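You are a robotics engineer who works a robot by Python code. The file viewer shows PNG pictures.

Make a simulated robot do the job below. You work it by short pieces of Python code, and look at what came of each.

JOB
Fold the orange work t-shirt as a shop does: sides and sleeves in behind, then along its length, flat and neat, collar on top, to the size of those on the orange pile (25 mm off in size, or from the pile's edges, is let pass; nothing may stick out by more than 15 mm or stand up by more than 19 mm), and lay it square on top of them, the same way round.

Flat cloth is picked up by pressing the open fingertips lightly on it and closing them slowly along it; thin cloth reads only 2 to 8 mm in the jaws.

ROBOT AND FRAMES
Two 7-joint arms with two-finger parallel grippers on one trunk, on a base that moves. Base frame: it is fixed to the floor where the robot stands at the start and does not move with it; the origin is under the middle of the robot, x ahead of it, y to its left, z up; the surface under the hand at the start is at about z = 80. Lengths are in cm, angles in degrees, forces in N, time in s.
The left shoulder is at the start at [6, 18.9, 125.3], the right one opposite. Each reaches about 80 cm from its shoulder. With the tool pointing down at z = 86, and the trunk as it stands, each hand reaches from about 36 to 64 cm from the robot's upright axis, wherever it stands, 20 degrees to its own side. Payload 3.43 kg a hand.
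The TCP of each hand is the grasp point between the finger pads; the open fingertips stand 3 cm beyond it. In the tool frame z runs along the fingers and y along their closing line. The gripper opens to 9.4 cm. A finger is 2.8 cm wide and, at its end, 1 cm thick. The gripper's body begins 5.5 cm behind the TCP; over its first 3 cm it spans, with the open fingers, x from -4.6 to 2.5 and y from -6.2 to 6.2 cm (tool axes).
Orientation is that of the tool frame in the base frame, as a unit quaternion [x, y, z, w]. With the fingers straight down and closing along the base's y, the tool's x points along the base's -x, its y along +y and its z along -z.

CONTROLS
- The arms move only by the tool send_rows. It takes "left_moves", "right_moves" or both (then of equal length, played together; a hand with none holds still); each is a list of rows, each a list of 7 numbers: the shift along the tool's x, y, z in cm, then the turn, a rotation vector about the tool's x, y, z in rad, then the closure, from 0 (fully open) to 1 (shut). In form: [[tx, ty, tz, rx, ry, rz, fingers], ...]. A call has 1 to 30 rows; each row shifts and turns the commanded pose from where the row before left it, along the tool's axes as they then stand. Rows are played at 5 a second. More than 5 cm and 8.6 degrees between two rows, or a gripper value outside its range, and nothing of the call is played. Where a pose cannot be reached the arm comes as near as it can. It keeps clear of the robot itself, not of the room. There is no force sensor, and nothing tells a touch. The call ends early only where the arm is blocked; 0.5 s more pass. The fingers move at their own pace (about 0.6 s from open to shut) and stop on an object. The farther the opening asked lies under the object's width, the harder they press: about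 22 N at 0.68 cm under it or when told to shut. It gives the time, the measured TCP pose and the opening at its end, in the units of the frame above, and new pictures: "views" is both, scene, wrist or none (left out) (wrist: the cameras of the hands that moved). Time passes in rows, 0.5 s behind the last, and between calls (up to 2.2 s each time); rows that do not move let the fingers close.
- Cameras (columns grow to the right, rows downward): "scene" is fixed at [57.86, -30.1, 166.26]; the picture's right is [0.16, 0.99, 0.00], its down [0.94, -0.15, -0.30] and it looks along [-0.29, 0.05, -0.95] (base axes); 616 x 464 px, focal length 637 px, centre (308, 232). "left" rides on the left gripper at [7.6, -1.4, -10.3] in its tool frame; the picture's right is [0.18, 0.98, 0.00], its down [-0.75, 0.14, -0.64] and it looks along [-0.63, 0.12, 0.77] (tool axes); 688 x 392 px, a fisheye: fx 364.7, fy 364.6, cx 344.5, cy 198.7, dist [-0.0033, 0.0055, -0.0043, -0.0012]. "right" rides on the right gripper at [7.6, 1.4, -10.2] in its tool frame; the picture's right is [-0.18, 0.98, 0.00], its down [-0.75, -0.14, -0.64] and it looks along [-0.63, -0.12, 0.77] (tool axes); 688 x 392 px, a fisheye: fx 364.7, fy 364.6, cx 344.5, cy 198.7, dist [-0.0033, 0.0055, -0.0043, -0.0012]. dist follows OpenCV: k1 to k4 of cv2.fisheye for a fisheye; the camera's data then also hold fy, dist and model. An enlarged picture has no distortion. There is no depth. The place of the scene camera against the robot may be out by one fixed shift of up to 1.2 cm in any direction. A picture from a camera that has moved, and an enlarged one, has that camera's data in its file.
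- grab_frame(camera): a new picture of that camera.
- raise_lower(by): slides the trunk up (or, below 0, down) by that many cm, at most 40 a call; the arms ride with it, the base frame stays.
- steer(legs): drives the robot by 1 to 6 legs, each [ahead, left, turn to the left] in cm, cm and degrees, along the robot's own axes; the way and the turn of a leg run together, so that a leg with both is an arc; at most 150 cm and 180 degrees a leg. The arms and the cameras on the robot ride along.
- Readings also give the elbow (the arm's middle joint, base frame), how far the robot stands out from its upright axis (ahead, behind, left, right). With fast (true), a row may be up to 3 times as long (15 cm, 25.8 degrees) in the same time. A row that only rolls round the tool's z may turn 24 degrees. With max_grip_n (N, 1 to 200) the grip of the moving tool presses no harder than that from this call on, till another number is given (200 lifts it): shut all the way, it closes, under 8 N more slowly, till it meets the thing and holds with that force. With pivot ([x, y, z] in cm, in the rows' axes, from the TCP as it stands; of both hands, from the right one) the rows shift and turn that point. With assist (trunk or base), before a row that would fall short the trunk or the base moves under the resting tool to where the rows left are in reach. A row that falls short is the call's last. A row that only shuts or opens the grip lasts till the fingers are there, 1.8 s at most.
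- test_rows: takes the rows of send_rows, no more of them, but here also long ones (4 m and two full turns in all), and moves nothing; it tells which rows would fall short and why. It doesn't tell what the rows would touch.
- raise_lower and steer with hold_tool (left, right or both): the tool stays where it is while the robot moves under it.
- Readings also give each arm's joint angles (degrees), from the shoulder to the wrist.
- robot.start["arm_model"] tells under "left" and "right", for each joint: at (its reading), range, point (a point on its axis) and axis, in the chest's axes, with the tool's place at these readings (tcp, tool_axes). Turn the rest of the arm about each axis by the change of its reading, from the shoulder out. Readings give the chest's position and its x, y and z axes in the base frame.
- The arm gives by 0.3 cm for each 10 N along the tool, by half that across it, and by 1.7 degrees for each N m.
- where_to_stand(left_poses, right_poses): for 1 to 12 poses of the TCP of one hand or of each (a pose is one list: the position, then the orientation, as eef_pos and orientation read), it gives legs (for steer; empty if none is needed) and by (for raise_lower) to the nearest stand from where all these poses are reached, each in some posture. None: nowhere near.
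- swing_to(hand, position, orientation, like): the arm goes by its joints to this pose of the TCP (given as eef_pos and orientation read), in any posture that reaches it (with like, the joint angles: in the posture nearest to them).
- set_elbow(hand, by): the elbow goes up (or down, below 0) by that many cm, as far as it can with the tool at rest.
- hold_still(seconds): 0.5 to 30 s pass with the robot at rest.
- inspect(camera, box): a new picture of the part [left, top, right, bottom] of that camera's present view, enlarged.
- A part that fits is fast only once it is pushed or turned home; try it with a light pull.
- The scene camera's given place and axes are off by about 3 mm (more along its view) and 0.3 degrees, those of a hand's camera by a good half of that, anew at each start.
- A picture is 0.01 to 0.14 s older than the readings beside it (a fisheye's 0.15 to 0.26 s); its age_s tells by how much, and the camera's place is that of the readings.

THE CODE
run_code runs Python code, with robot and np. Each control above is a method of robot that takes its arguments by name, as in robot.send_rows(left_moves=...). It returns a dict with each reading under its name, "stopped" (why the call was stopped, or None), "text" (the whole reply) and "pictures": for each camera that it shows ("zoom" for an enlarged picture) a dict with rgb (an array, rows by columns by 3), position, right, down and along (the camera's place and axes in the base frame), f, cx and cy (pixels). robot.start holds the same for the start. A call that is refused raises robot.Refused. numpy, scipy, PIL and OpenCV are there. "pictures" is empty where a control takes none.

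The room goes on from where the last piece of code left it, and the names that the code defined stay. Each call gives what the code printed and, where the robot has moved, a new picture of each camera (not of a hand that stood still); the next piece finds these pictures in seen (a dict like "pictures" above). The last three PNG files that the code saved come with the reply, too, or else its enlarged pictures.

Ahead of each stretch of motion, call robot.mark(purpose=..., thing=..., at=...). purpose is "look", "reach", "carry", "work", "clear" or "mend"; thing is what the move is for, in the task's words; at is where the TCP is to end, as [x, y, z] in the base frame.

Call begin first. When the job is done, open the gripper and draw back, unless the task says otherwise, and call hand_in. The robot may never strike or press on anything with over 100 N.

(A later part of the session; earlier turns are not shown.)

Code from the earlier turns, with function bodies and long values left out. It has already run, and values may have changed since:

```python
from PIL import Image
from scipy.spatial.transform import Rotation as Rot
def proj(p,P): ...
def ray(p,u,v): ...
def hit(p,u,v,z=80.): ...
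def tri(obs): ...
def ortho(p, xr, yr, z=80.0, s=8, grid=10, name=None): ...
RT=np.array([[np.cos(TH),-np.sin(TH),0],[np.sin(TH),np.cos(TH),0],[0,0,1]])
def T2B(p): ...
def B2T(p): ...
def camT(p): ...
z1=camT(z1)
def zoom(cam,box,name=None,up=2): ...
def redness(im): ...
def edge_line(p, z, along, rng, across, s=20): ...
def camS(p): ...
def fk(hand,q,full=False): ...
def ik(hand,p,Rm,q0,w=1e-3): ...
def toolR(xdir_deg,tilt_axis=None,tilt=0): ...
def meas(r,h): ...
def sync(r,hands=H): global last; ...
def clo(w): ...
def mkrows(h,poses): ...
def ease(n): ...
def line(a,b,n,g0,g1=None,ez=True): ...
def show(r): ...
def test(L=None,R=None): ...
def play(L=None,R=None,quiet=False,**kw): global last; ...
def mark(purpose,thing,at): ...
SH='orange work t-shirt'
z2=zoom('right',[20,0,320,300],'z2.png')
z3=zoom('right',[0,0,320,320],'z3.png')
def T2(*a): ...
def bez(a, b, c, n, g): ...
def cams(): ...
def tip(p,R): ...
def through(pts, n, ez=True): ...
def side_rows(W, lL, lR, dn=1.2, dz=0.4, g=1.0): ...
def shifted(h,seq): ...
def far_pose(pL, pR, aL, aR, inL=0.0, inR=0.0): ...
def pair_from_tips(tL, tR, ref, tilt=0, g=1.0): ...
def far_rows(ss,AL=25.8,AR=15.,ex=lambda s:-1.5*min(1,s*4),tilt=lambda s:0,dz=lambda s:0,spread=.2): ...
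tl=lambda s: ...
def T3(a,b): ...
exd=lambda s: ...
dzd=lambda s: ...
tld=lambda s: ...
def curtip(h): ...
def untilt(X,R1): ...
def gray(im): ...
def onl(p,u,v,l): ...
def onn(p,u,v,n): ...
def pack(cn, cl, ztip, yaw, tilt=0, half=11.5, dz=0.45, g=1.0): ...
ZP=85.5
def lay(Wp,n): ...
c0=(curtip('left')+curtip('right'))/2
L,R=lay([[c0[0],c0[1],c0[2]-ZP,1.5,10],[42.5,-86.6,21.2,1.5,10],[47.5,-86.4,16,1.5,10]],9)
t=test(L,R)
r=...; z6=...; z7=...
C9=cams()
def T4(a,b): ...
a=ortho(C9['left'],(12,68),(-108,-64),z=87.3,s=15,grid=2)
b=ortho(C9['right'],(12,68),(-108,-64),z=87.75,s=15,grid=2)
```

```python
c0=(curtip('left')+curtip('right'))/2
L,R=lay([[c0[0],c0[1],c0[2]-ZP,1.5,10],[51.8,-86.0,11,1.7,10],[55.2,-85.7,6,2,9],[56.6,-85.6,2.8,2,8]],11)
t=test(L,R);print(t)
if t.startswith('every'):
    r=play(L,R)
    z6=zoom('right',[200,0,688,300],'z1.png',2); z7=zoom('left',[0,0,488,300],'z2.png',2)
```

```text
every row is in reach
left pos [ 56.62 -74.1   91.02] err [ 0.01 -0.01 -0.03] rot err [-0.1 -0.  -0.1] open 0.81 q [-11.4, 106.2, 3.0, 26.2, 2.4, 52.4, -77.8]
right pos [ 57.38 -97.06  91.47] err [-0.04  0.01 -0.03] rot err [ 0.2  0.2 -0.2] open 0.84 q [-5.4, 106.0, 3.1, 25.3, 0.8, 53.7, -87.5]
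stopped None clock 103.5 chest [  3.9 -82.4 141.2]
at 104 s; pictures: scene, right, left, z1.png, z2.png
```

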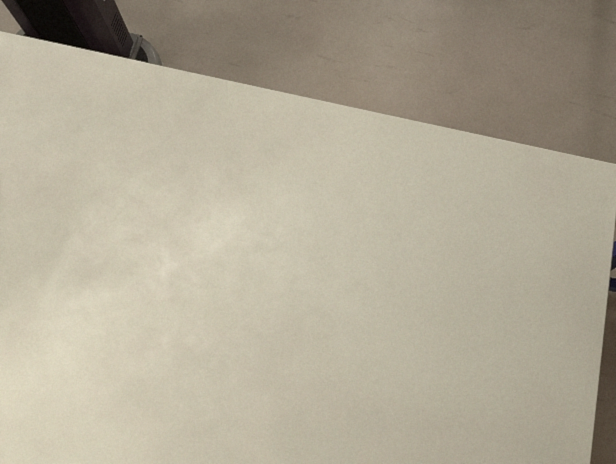

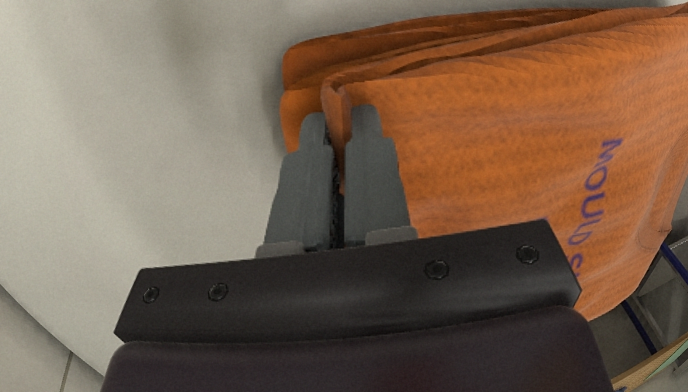

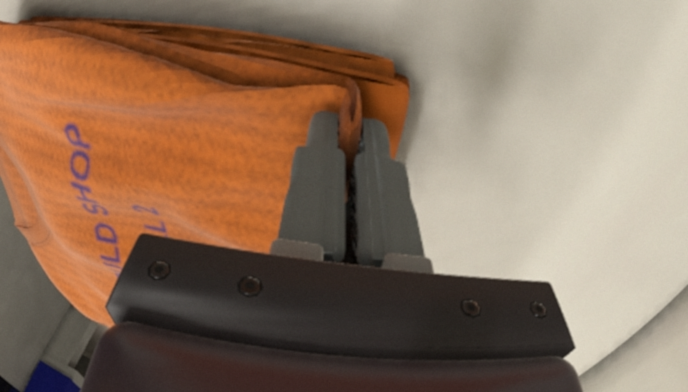

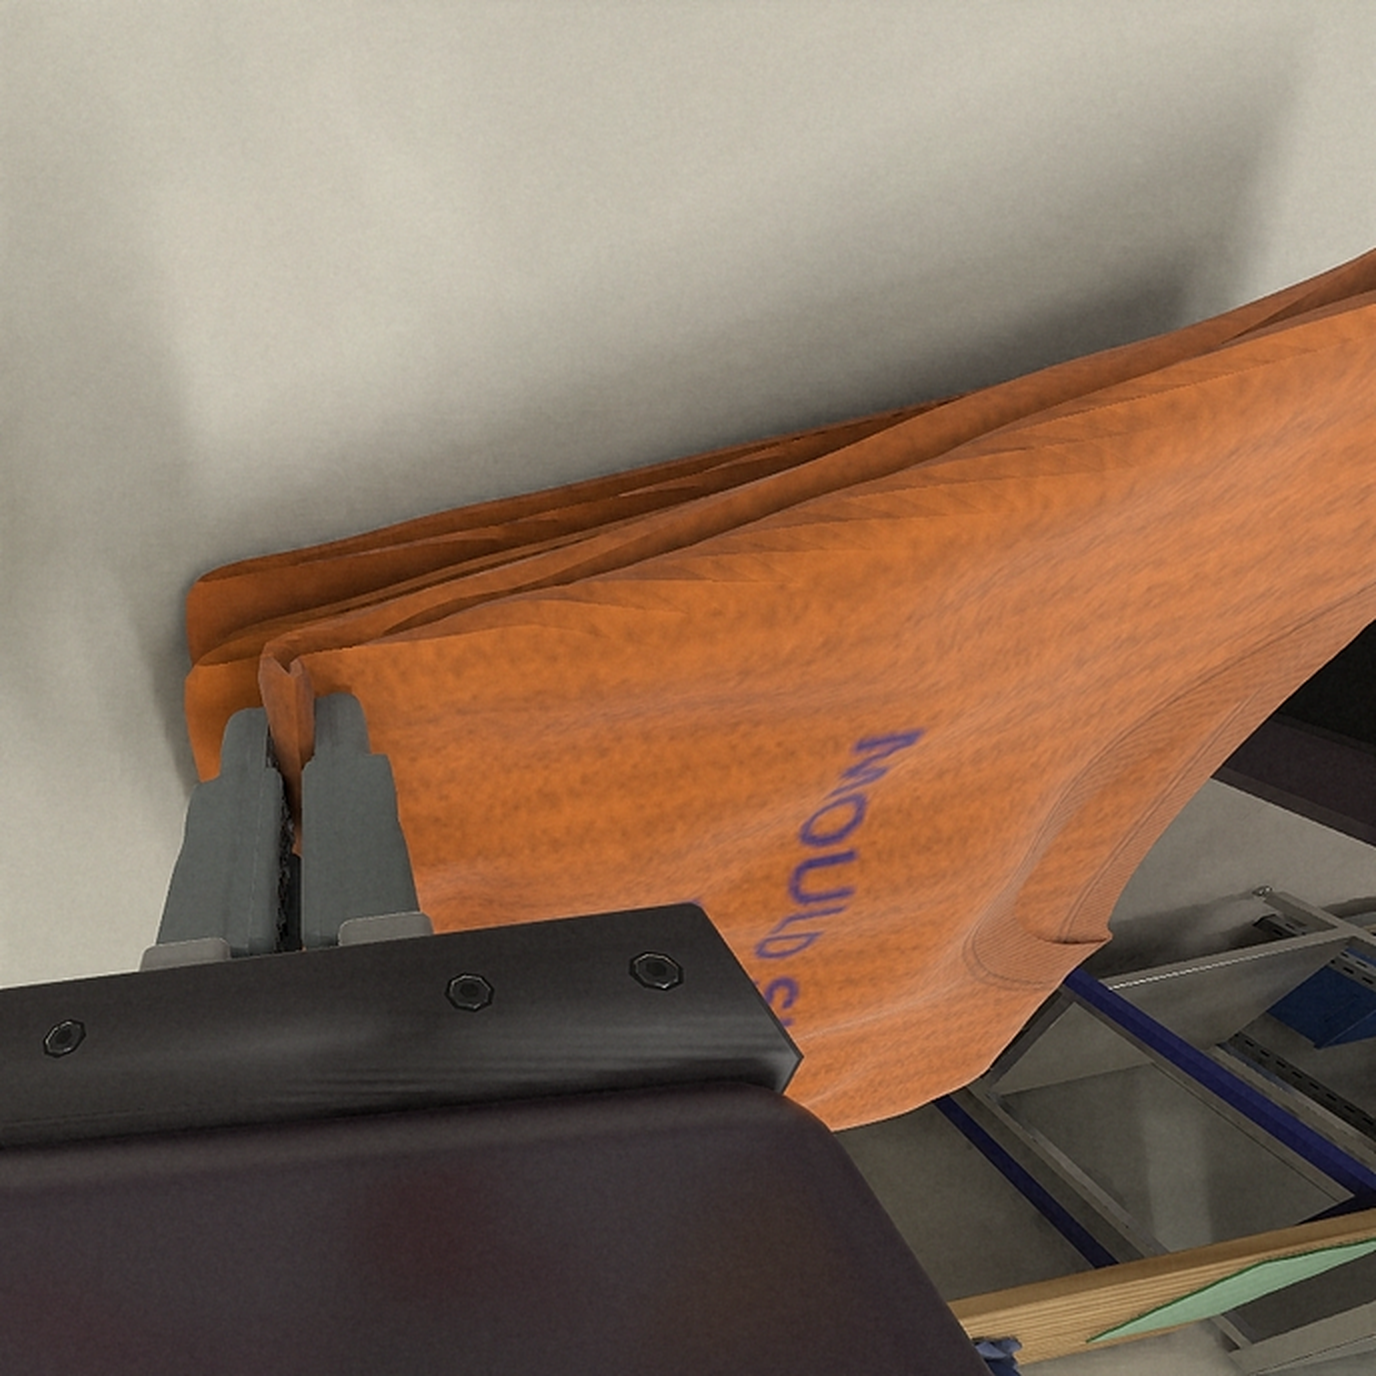

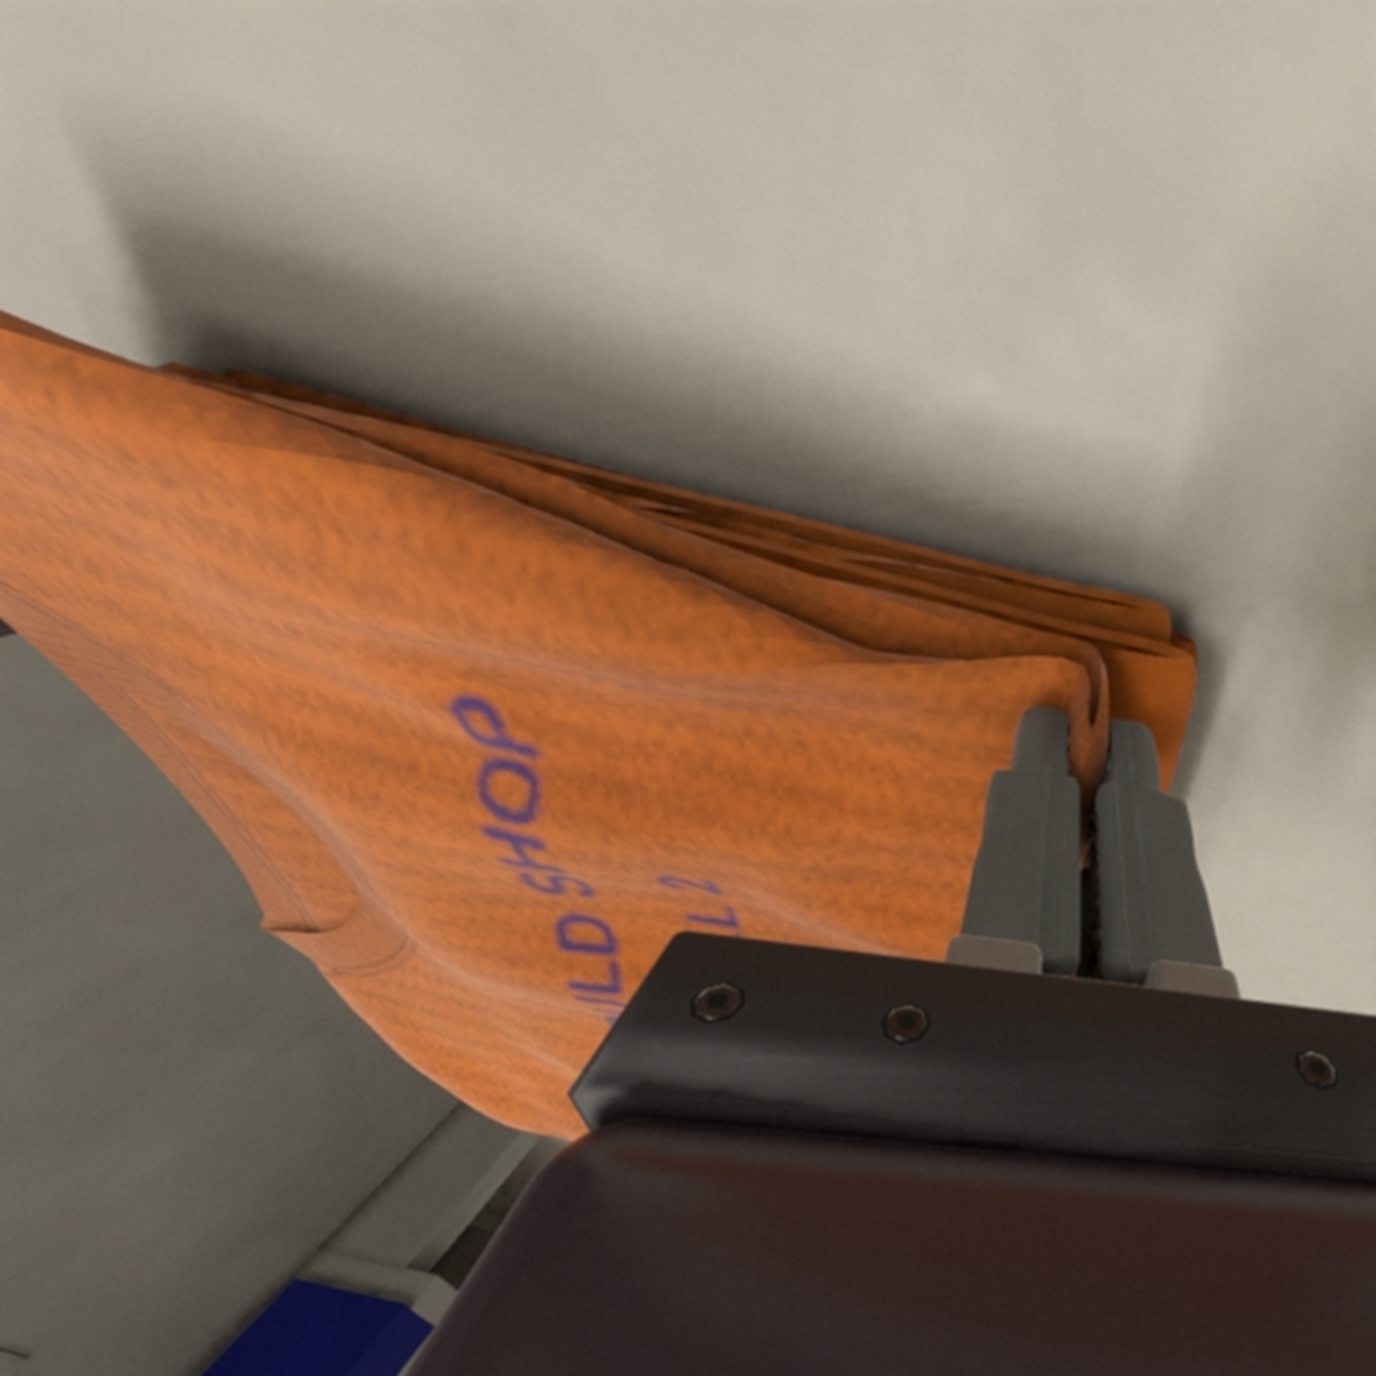

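```python
def rel(h,side):
    t0=curtip(h); out=[]
    seq=[(.3,0,0,1.6,6),(.8,0,0,2.5,4),(1.3,0,0,3.4,2),(2.0,0,0,4.3,0),(2.7,0,.1,4.8,-2),(3.3,0,.5,5.2,-3),(3.5,0,1.6,5.2,-3),(3,.3,3.6,5.2,-2),(1.5,1,6.5,5.2,0),(-1,1.8,10,5.2,0),(-4,2.6,13.3,5.2,0),(-7.2,3.3,16.3,5.2,0),(-10.2,3.9,18.8,5.2,0),(-12.6,4.3,20.6,5.2,0),(-14,4.5,21.5,5.2,0)]
    for dn,dl,dz,w,tl_ in seq:
        Rm=Rot.from_euler('z',np.radians(2)).as_matrix()@toolR(90 if h=='left' else 270,(0,1,0),tl_)
        out.append((*tip(t0+[dn,side*dl,dz],Rm),clo(w)))
    return out
L,R=rel('left',1),rel('right',-1)
t=test(L,R);print(t)
if t.startswith('every'):
    mark('clear',SH,R[-1][0])
    r=play(L,R)
    z6=zoom('right',[140,0,560,260],'z1.png',2); z7=zoom('left',[130,0,550,260],'z2.png',2)
```

```text
every row is in reach
left pos [ 42.15 -69.63 112.55] err [-0.04 -0.02 -0.03] rot err [-0.1 -0.4 -0.2] open 5.19 q [-10.1, 24.6, 43.0, 98.2, -0.1, 13.7, -77.4]
right pos [  42.97 -101.56  112.96] err [-0.03  0.04 -0.06] rot err [-0.1 -0.2 -0.1] open 5.25 q [-0.2, 23.3, 44.5, 95.8, -0.3, 16.1, -91.9]
stopped None clock 107.3 chest [  3.8 -82.4 141.2]
at 107 s; pictures: scene, right, left, z1.png, z2.png
```

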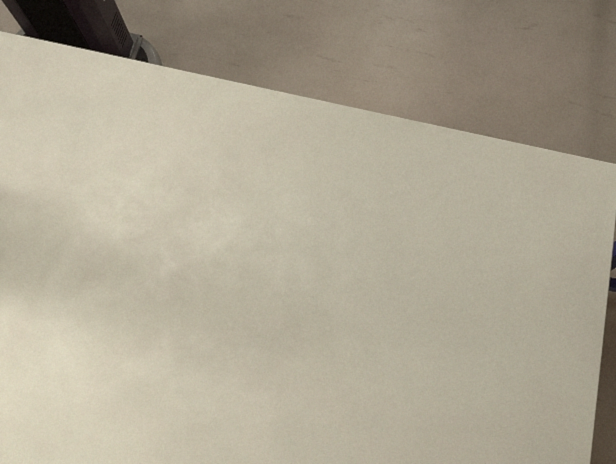

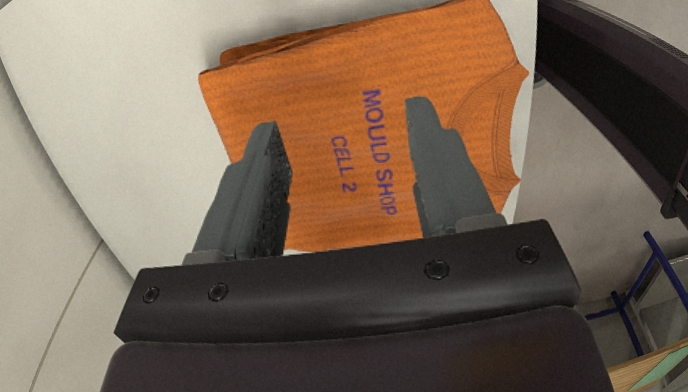

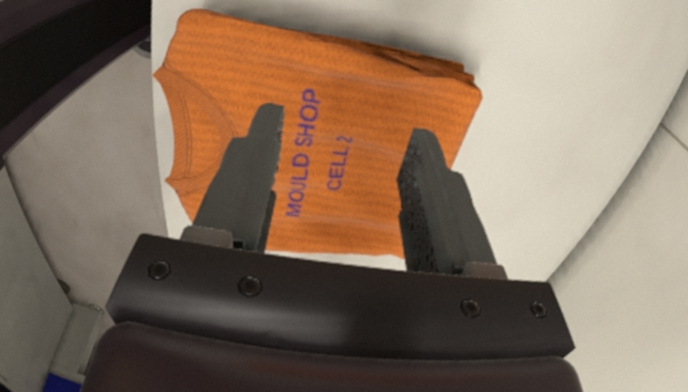

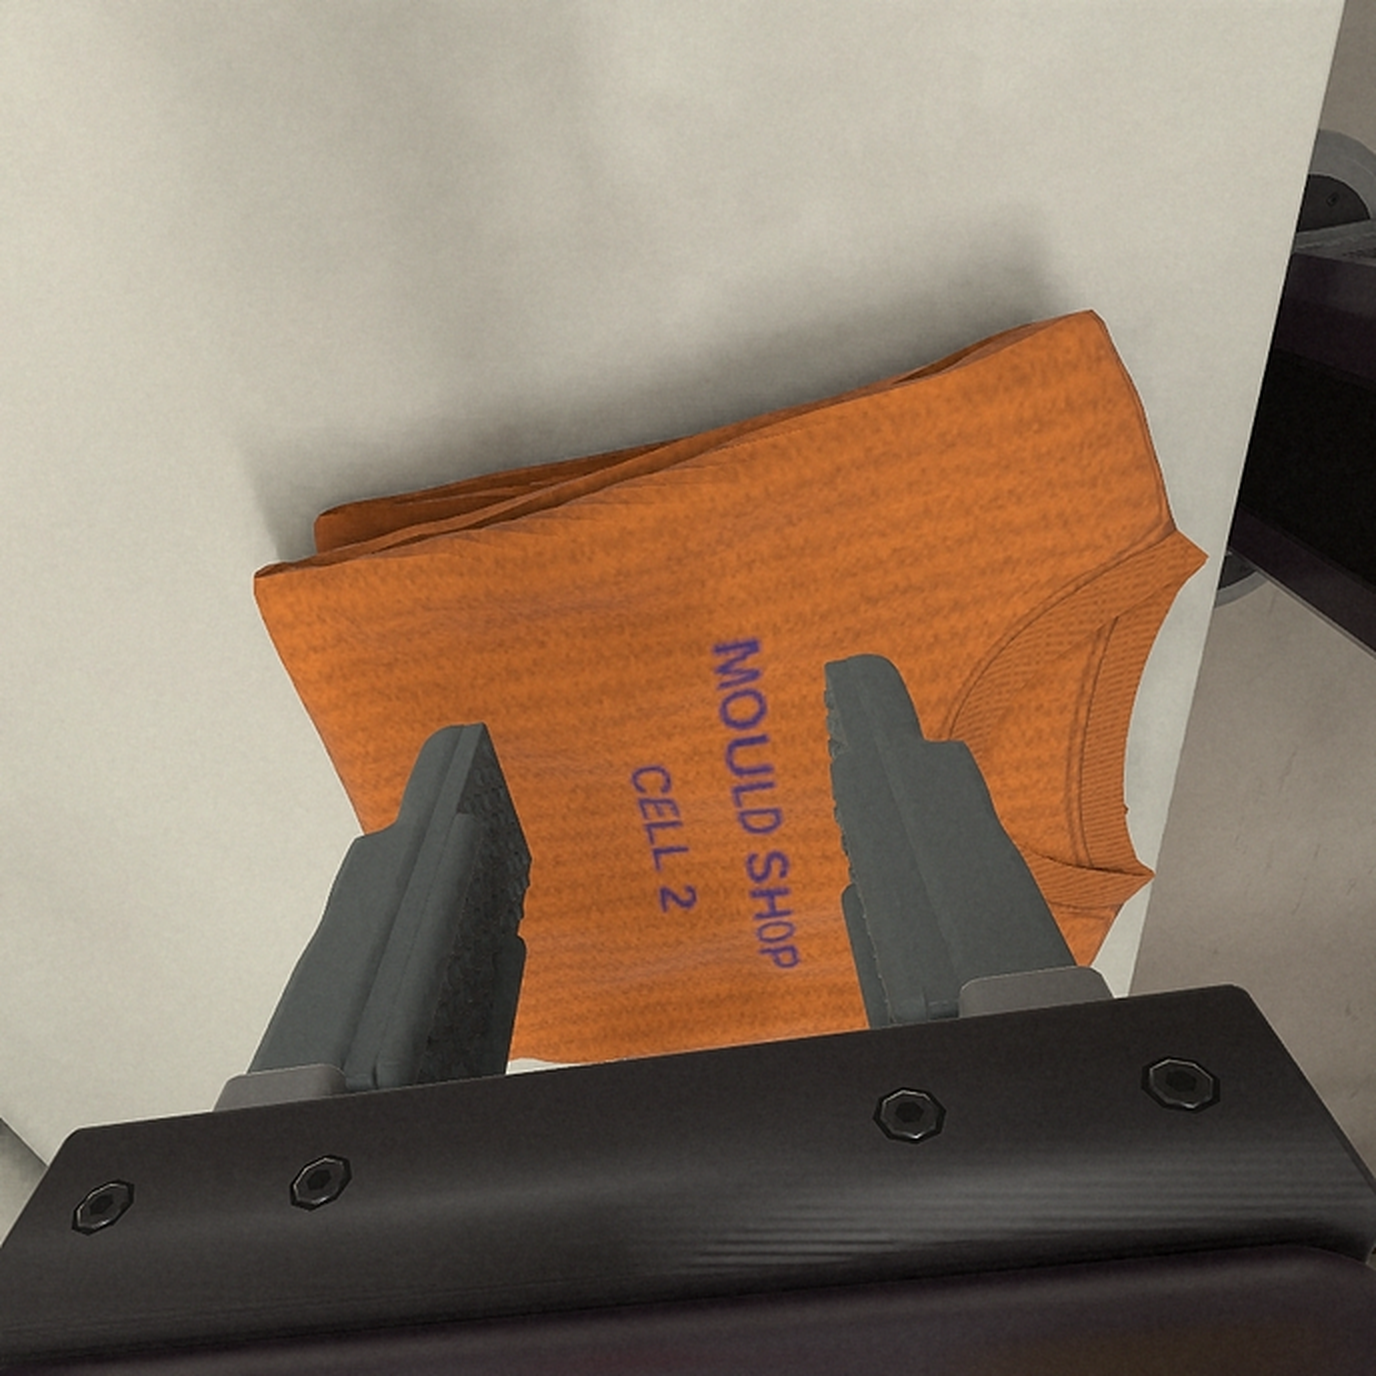

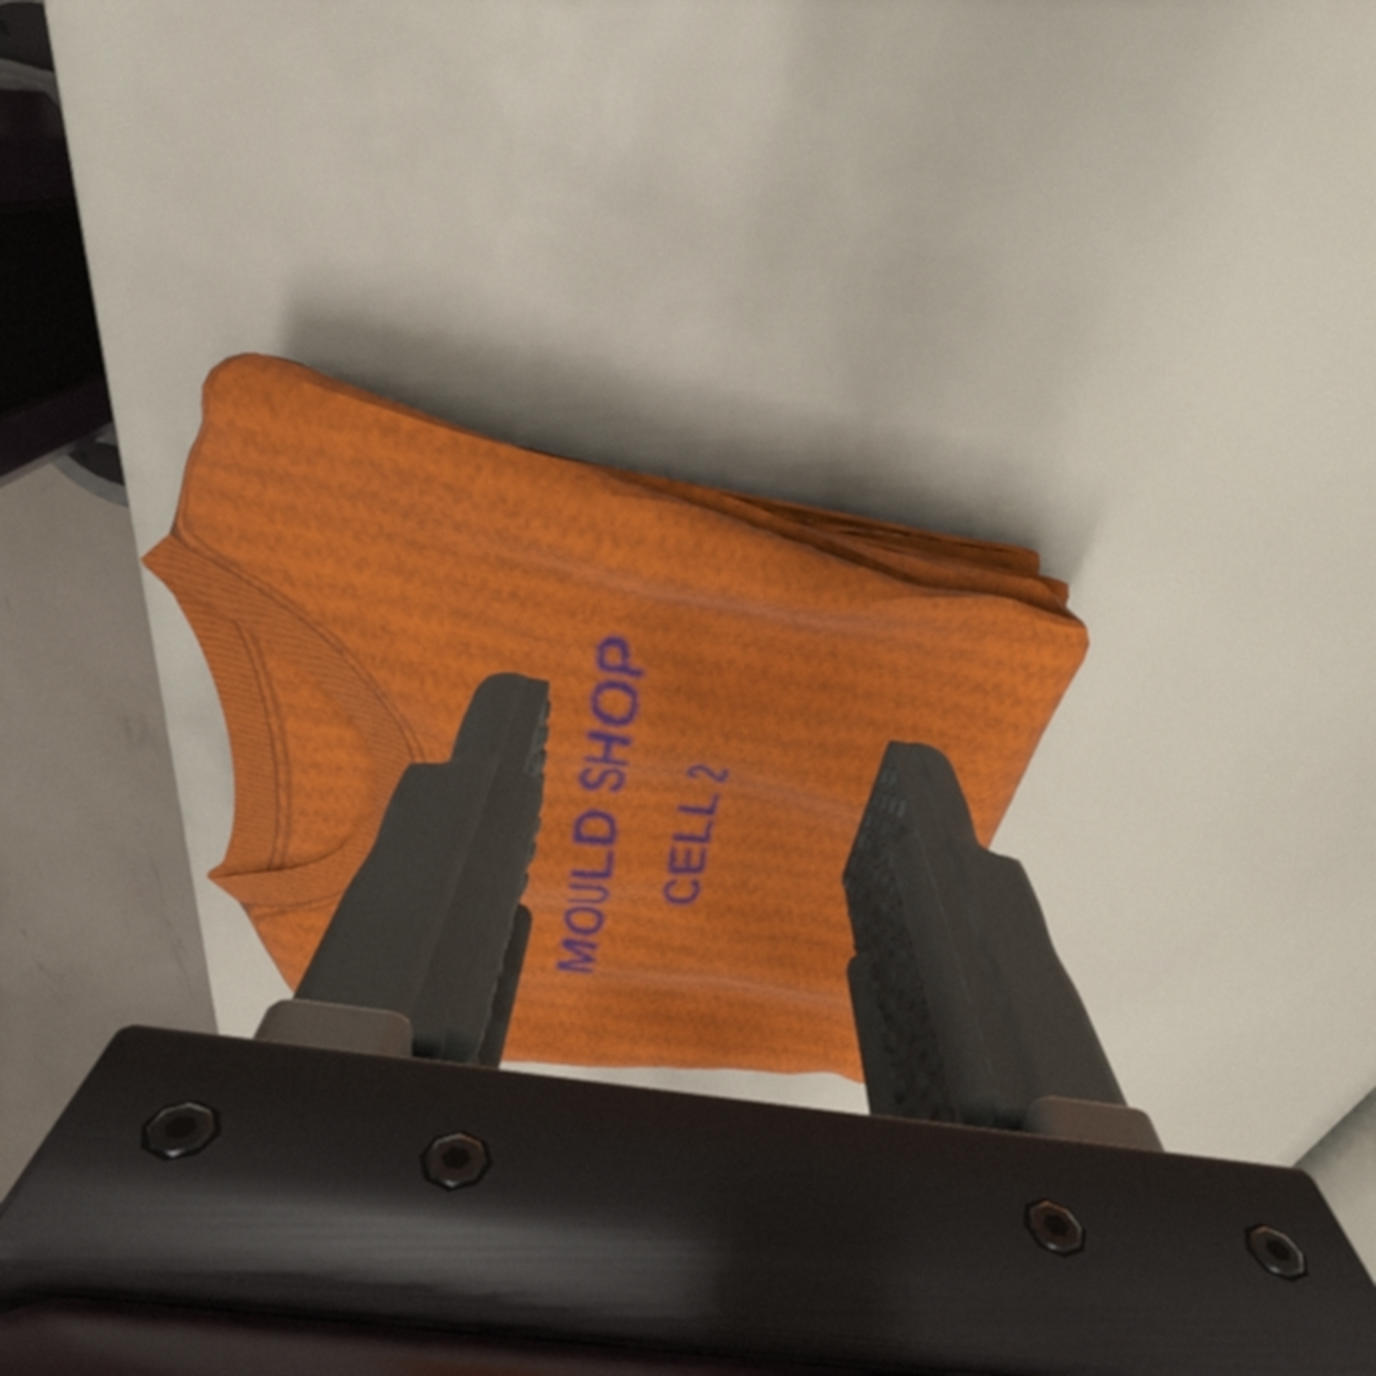

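```python
C10=cams(); zR10,zL10=z6,z7
def T5(a,b):
    X,e=tri([(zR10,a[0]/2,a[1]/2),(zL10,b[0]/2,b[1]/2)]); return X.round(1),e
print('neckR',T5((1208,557),(208,876)),'neckL',T5((1153,877),(141,560)))
print('M',T5((757,642),(559,969)),'P',T5((775,968),(622,637)),'2',T5((690,910),(697,768)),'C',T5((650,767),(682,903)))
for z in (85.5,86.5,87.5):
    print(z,'R',[hit(zR10,u/2,v/2,z+.2)[:2].round(1).tolist() for u,v in((1092,311),(1010,330),(900,375),(700,440),(450,528),(257,572))])
    print(z,'L',[hit(zL10,u/2,v/2,z-.2)[:2].round(1).tolist() for u,v in((215,368),(250,353),(320,372),(520,447),(750,505),(950,575),(1086,628))])
a=ortho(zL10,(16,66),(-108,-66),z=86.6,s=16,grid=2); b=ortho(zR10,(16,66),(-108,-66),z=87,s=16,grid=2)
Image.fromarray(np.hstack([a,b])).save('o.png')
zc=zoom('right',[180,0,520,130],'z1.png',2); zd=zoom('left',[150,0,500,130],'z2.png',2)
```

```text
neckR (array([ 22.8, -93.9,  86.2]), [array([1., 0.]), array([ 0.8, -0. ])]) neckL (array([ 22.3, -78.4,  86.6]), [array([0.7, 0.1]), array([1.1, 0.2])])
M (array([ 40.4, -94.2,  88.6]), [array([ 2.6, -0.4]), array([2. , 0.3])]) P (array([ 40.9, -76.8,  88.3]), [array([ 3.2, -0.4]), array([4.3, 0.9])]) 2 (array([ 44.7, -81.5,  88.7]), [array([ 2.2, -0.5]), array([2.5, 0.6])]) C (array([ 45.5, -89.2,  88.2]), [array([ 1.2, -0.3]), array([1.1, 0.2])])
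85.5 R [[28.2, -102.8], [30.9, -102.7], [34.6, -101.9], [41.8, -100.9], [51.8, -99.3], [59.9, -98.9]]
85.5 L [[25.2, -71.5], [26.4, -70.7], [28.8, -70.8], [35.8, -71.7], [44.5, -71.9], [53.0, -72.8], [59.3, -73.6]]
86.5 R [[28.6, -103.0], [31.2, -102.8], [34.8, -102.1], [41.8, -101.1], [51.5, -99.6], [59.4, -99.1]]
86.5 L [[25.6, -71.2], [26.8, -70.5], [29.1, -70.6], [35.9, -71.5], [44.4, -71.6], [52.6, -72.5], [58.8, -73.3]]
87.5 R [[29.0, -103.1], [31.5, -103.0], [35.0, -102.3], [41.8, -101.3], [51.2, -99.8], [58.9, -99.4]]
87.5 L [[26.0, -71.0], [27.2, -70.3], [29.4, -70.3], [36.0, -71.2], [44.3, -71.4], [52.3, -72.2], [58.3, -73.0]]
at 107 s; pictures: o.png, z1.png, z2.png
```

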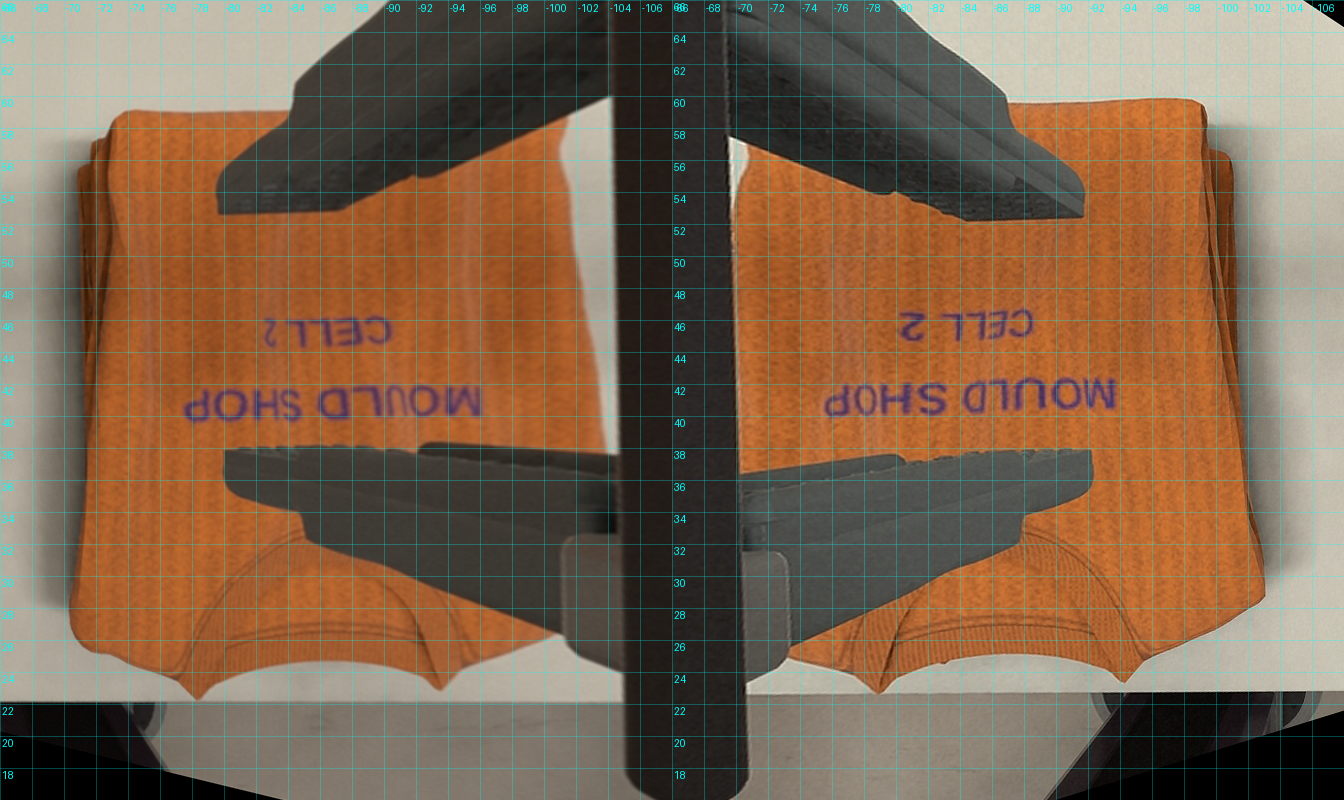

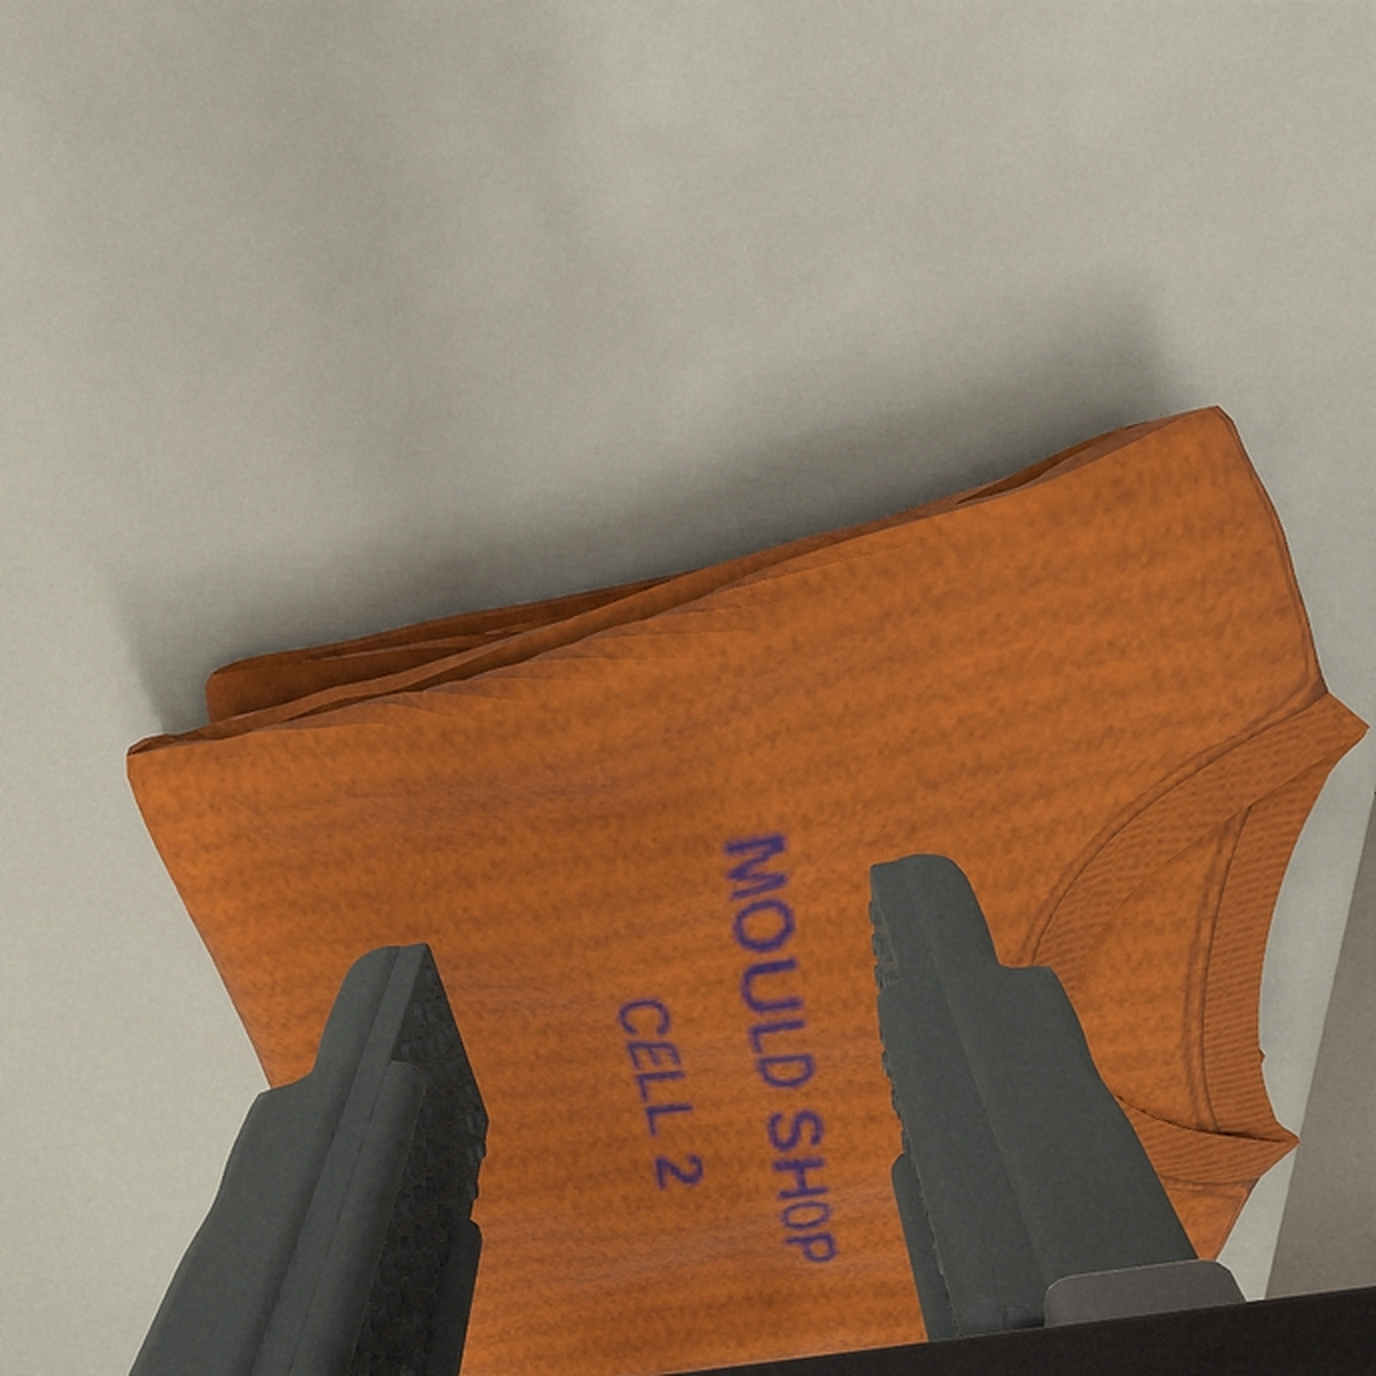

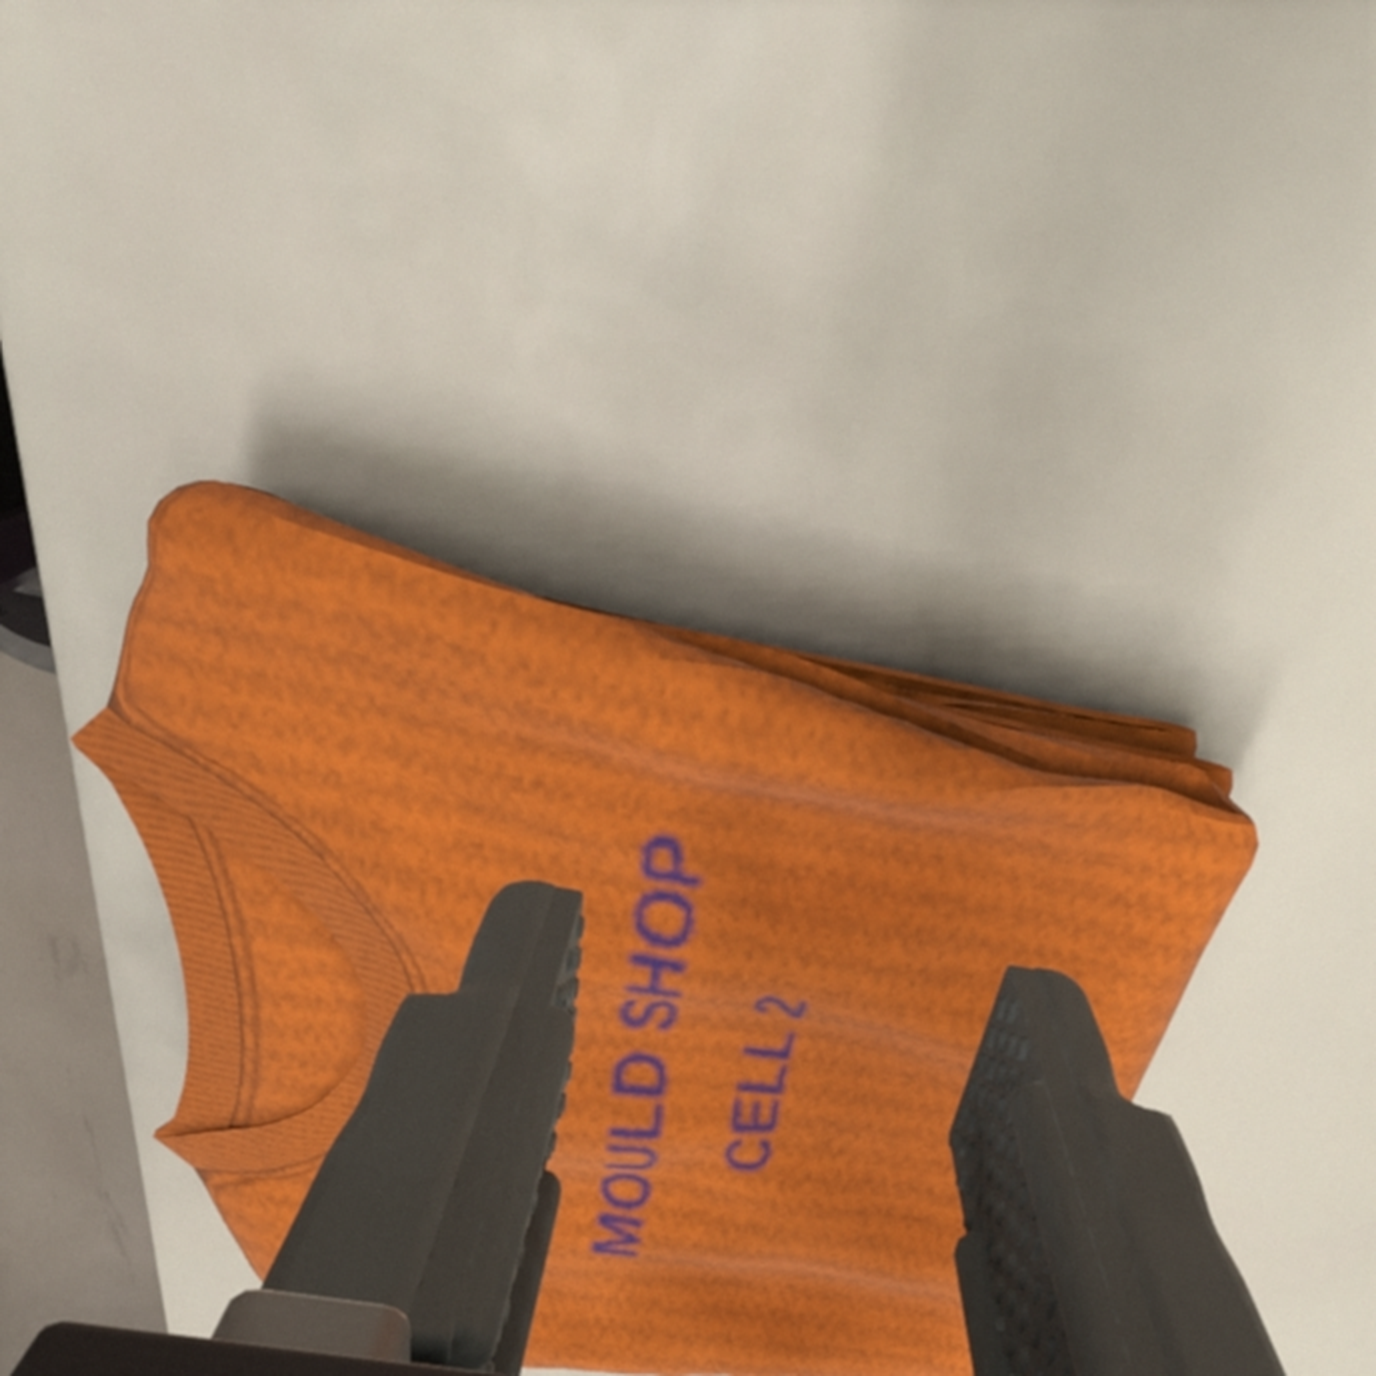

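```python
print('pink',T2((z1,330,1200),(z2,236,1180),(z3,283,1021)))
print('table2 corner z?',[hit(z1,30/2,812/2,z).round(1) for z in (80,83,86)])
def sideR(h,pitch=10,yaw=0,cam=-1,roll=0):
    # fingers point inward (toward the packet's middle), pitched down; cam=-1: camera on the robot's side
    sgn=-1 if h=='left' else 1
    z=np.array([np.sin(np.radians(yaw)),sgn*np.cos(np.radians(yaw)),0]); z=z*np.cos(np.radians(pitch))+np.array([0,0,-np.sin(np.radians(pitch))])
    x=np.array([cam,0,0.]); x-=z*(x@z); x/=np.linalg.norm(x)
    return np.stack([x,np.cross(z,x),z],1)@Rot.from_euler('z',np.radians(roll)).as_matrix()
for cam in (-1,1):
  for h,l_in,l_out in (('left',-77.3,-68),('right',-94.9,-104)):
    for nm,p,o in (('pre',[54.5,l_out,89],[4,-82.4,119]),('in',[56.5,l_in,88.5],[4,-82.4,119]),('mid',[36,l_in,111],[4,-82.4,119]),('top',[21,l_in,121],[-6,-82.4,119])):
        best=None
        for j5 in (-90,90):
            for j7 in (-120,0,120):
                q,e=ik(h,np.array(p)-o,sideR(h,8,0,cam),np.array([10,50,20,80,j5,-80,j7],float),w=1e-4)
                if best is None or e<best[1]-1e-3: best=(q,e)
        print(cam,h,nm,best[0].round(0),round(best[1],2))
```

```text
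pink (array([  60.23, -134.44,   81.09]), [array([-2.2,  2.5]), array([ 1.8, -1.1]), array([ 0.4, -1.2])])
table2 corner z? [array([  33.3, -123. ,   80. ]), array([  31.8, -117.5,   83. ]), array([  30.3, -111.9,   86. ])]
-1 left pre [  19.   90.    6.   56. -111.  -92.  117.] 0.0
-1 left in [   8.   91.    5.   56. -101.  -87.  118.] 0.0
-1 left mid [  14.   30.   19.  129. -104.  -83.   93.] 0.0
-1 left top [  17.    8.   11.  143. -108.  -87.  107.] 0.0
-1 right pre [  27.   98.   -0.   44. -117. -100.  123.] 0.0
-1 right in [  17.   95.    3.   50. -108.  -92.  121.] 0.0
-1 right mid [  28.   31.   19.  122. -119.  -86.   97.] 0.0
-1 right top [  34.   11.   13.  136. -124.  -94.  107.] 0.0
1 left pre [  19.   89.    8.   54. -111.  -92.  -63.] 0.0
1 left in [   8.   90.    8.   54. -101.  -87.  -62.] 0.0
1 left mid [  14.   26.   25.  125. -104.  -83.  -86.] 0.0
1 left top [  17.    5.   16.  141. -108.  -88.  -72.] 0.0
1 right pre [  27.   98.    2.   43. -117. -100.  -56.] 0.0
1 right in [  17.   94.    5.   48. -108.  -92.  -58.] 0.0
1 right mid [  28.   28.   24.  119. -119.  -86.  -82.] 0.0
1 right top [  34.    8.   17.  133. -124.  -94.  -72.] 0.0
at 107 s; pictures: none, as the robot has not moved
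```

```python
SL,SR=sideR('left',8,-2,1),sideR('right',8,2,1)
SL=Rot.from_euler('z',np.radians(2)).as_matrix()@sideR('left',8,0,1); SR=Rot.from_euler('z',np.radians(2)).as_matrix()@sideR('right',8,0,1)
def swing(h,p,Rm,like):
    r=robot.swing_to(hand=h,position=T2B(p).tolist(),orientation=Rot.from_matrix(RT@Rm).as_quat().tolist(),like=like); sync(r); return r
mark('mend',SH+': its sides have spread',[54.3,-66.5,90])
r=swing('left',[54.0,-66.5,113],SL,[19,88,8,56,-111,-92,-63]); show(r)
if not r['stopped']:
    mark('mend',SH+': its sides have spread',[55.2,-106,90.4])
    r=swing('right',[55.2,-106,113.4],SR,[27,97,2,45,-117,-100,-56]); show(r)
```

```text
left pos [ 53.97 -66.41 112.95] err [0. 0. 0.] rot err [0. 0. 0.] open 5.19 q [22.4, 82.3, 11.6, 59.6, -111.0, -91.2, -65.0]
right pos [  42.88 -101.47  113.01] err [0. 0. 0.] rot err [0. 0. 0.] open 5.25 q [-0.2, 24.4, 42.0, 97.8, -0.3, 15.6, -91.9]
stopped None clock 109.8 chest [  3.8 -82.3 141. ]
left pos [ 53.98 -66.48 112.97] err [0. 0. 0.] rot err [0. 0. 0.] open 5.19 q [22.4, 81.8, 13.3, 57.7, -111.4, -91.6, -64.4]
right pos [  55.23 -106.04  113.38] err [0. 0. 0.] rot err [0. 0. 0.] open 5.25 q [27.9, 97.3, 2.4, 34.8, -117.7, -104.7, -50.6]
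stopped None clock 112.4 chest [  3.9 -82.4 141.1]
at 112 s; pictures: scene, right, left
```

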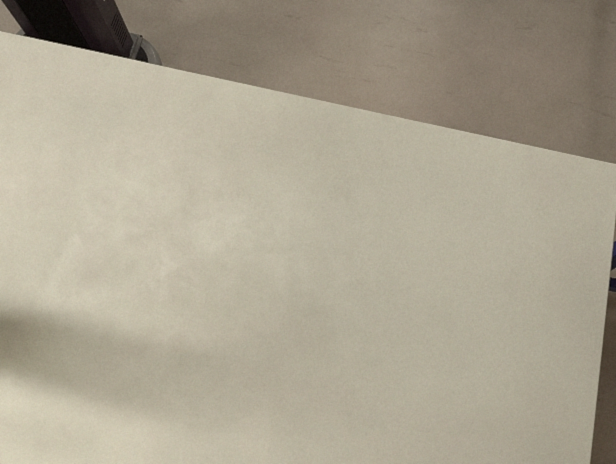

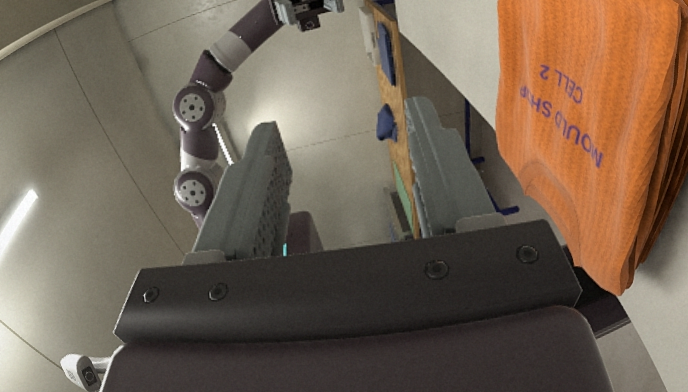

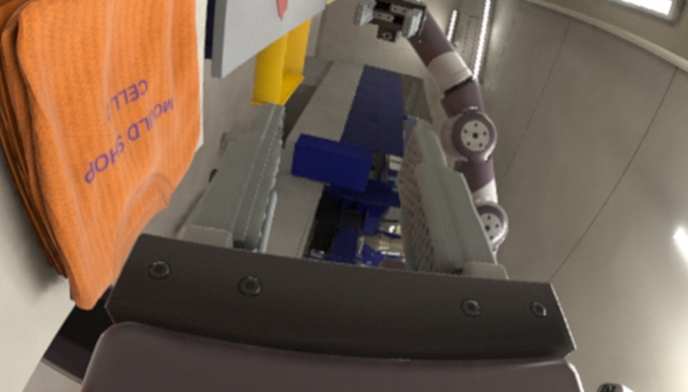

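```python
C11=cams()
r=robot.raise_lower(by=-22); sync(r); show(r)
def upright(z,h,name,up=2):
    im=np.rot90(z['rgb'],1 if h=='left' else -1); Image.fromarray(im).resize((im.shape[1]*up,im.shape[0]*up),Image.LANCZOS).save(name)
zL11=zoom('left',[140,0,400,240]); zR11=zoom('right',[290,0,550,240])
upright(zL11,'left','z1.png'); upright(zR11,'right','z2.png')
```

```text
left pos [ 53.96 -66.49  91.08] err [0. 0. 0.] rot err [0. 0. 0.] open 5.19 q [22.3, 82.9, 11.3, 58.8, -111.3, -91.5, -64.7]
right pos [  55.16 -106.01   91.48] err [0. 0. 0.] rot err [0. 0. 0.] open 5.25 q [27.8, 100.0, -2.4, 37.1, -117.8, -104.9, -50.6]
stopped None clock 115.5 chest [  3.8 -82.4 119.3]
at 116 s; pictures: scene, right, left, z1.png, z2.png
```

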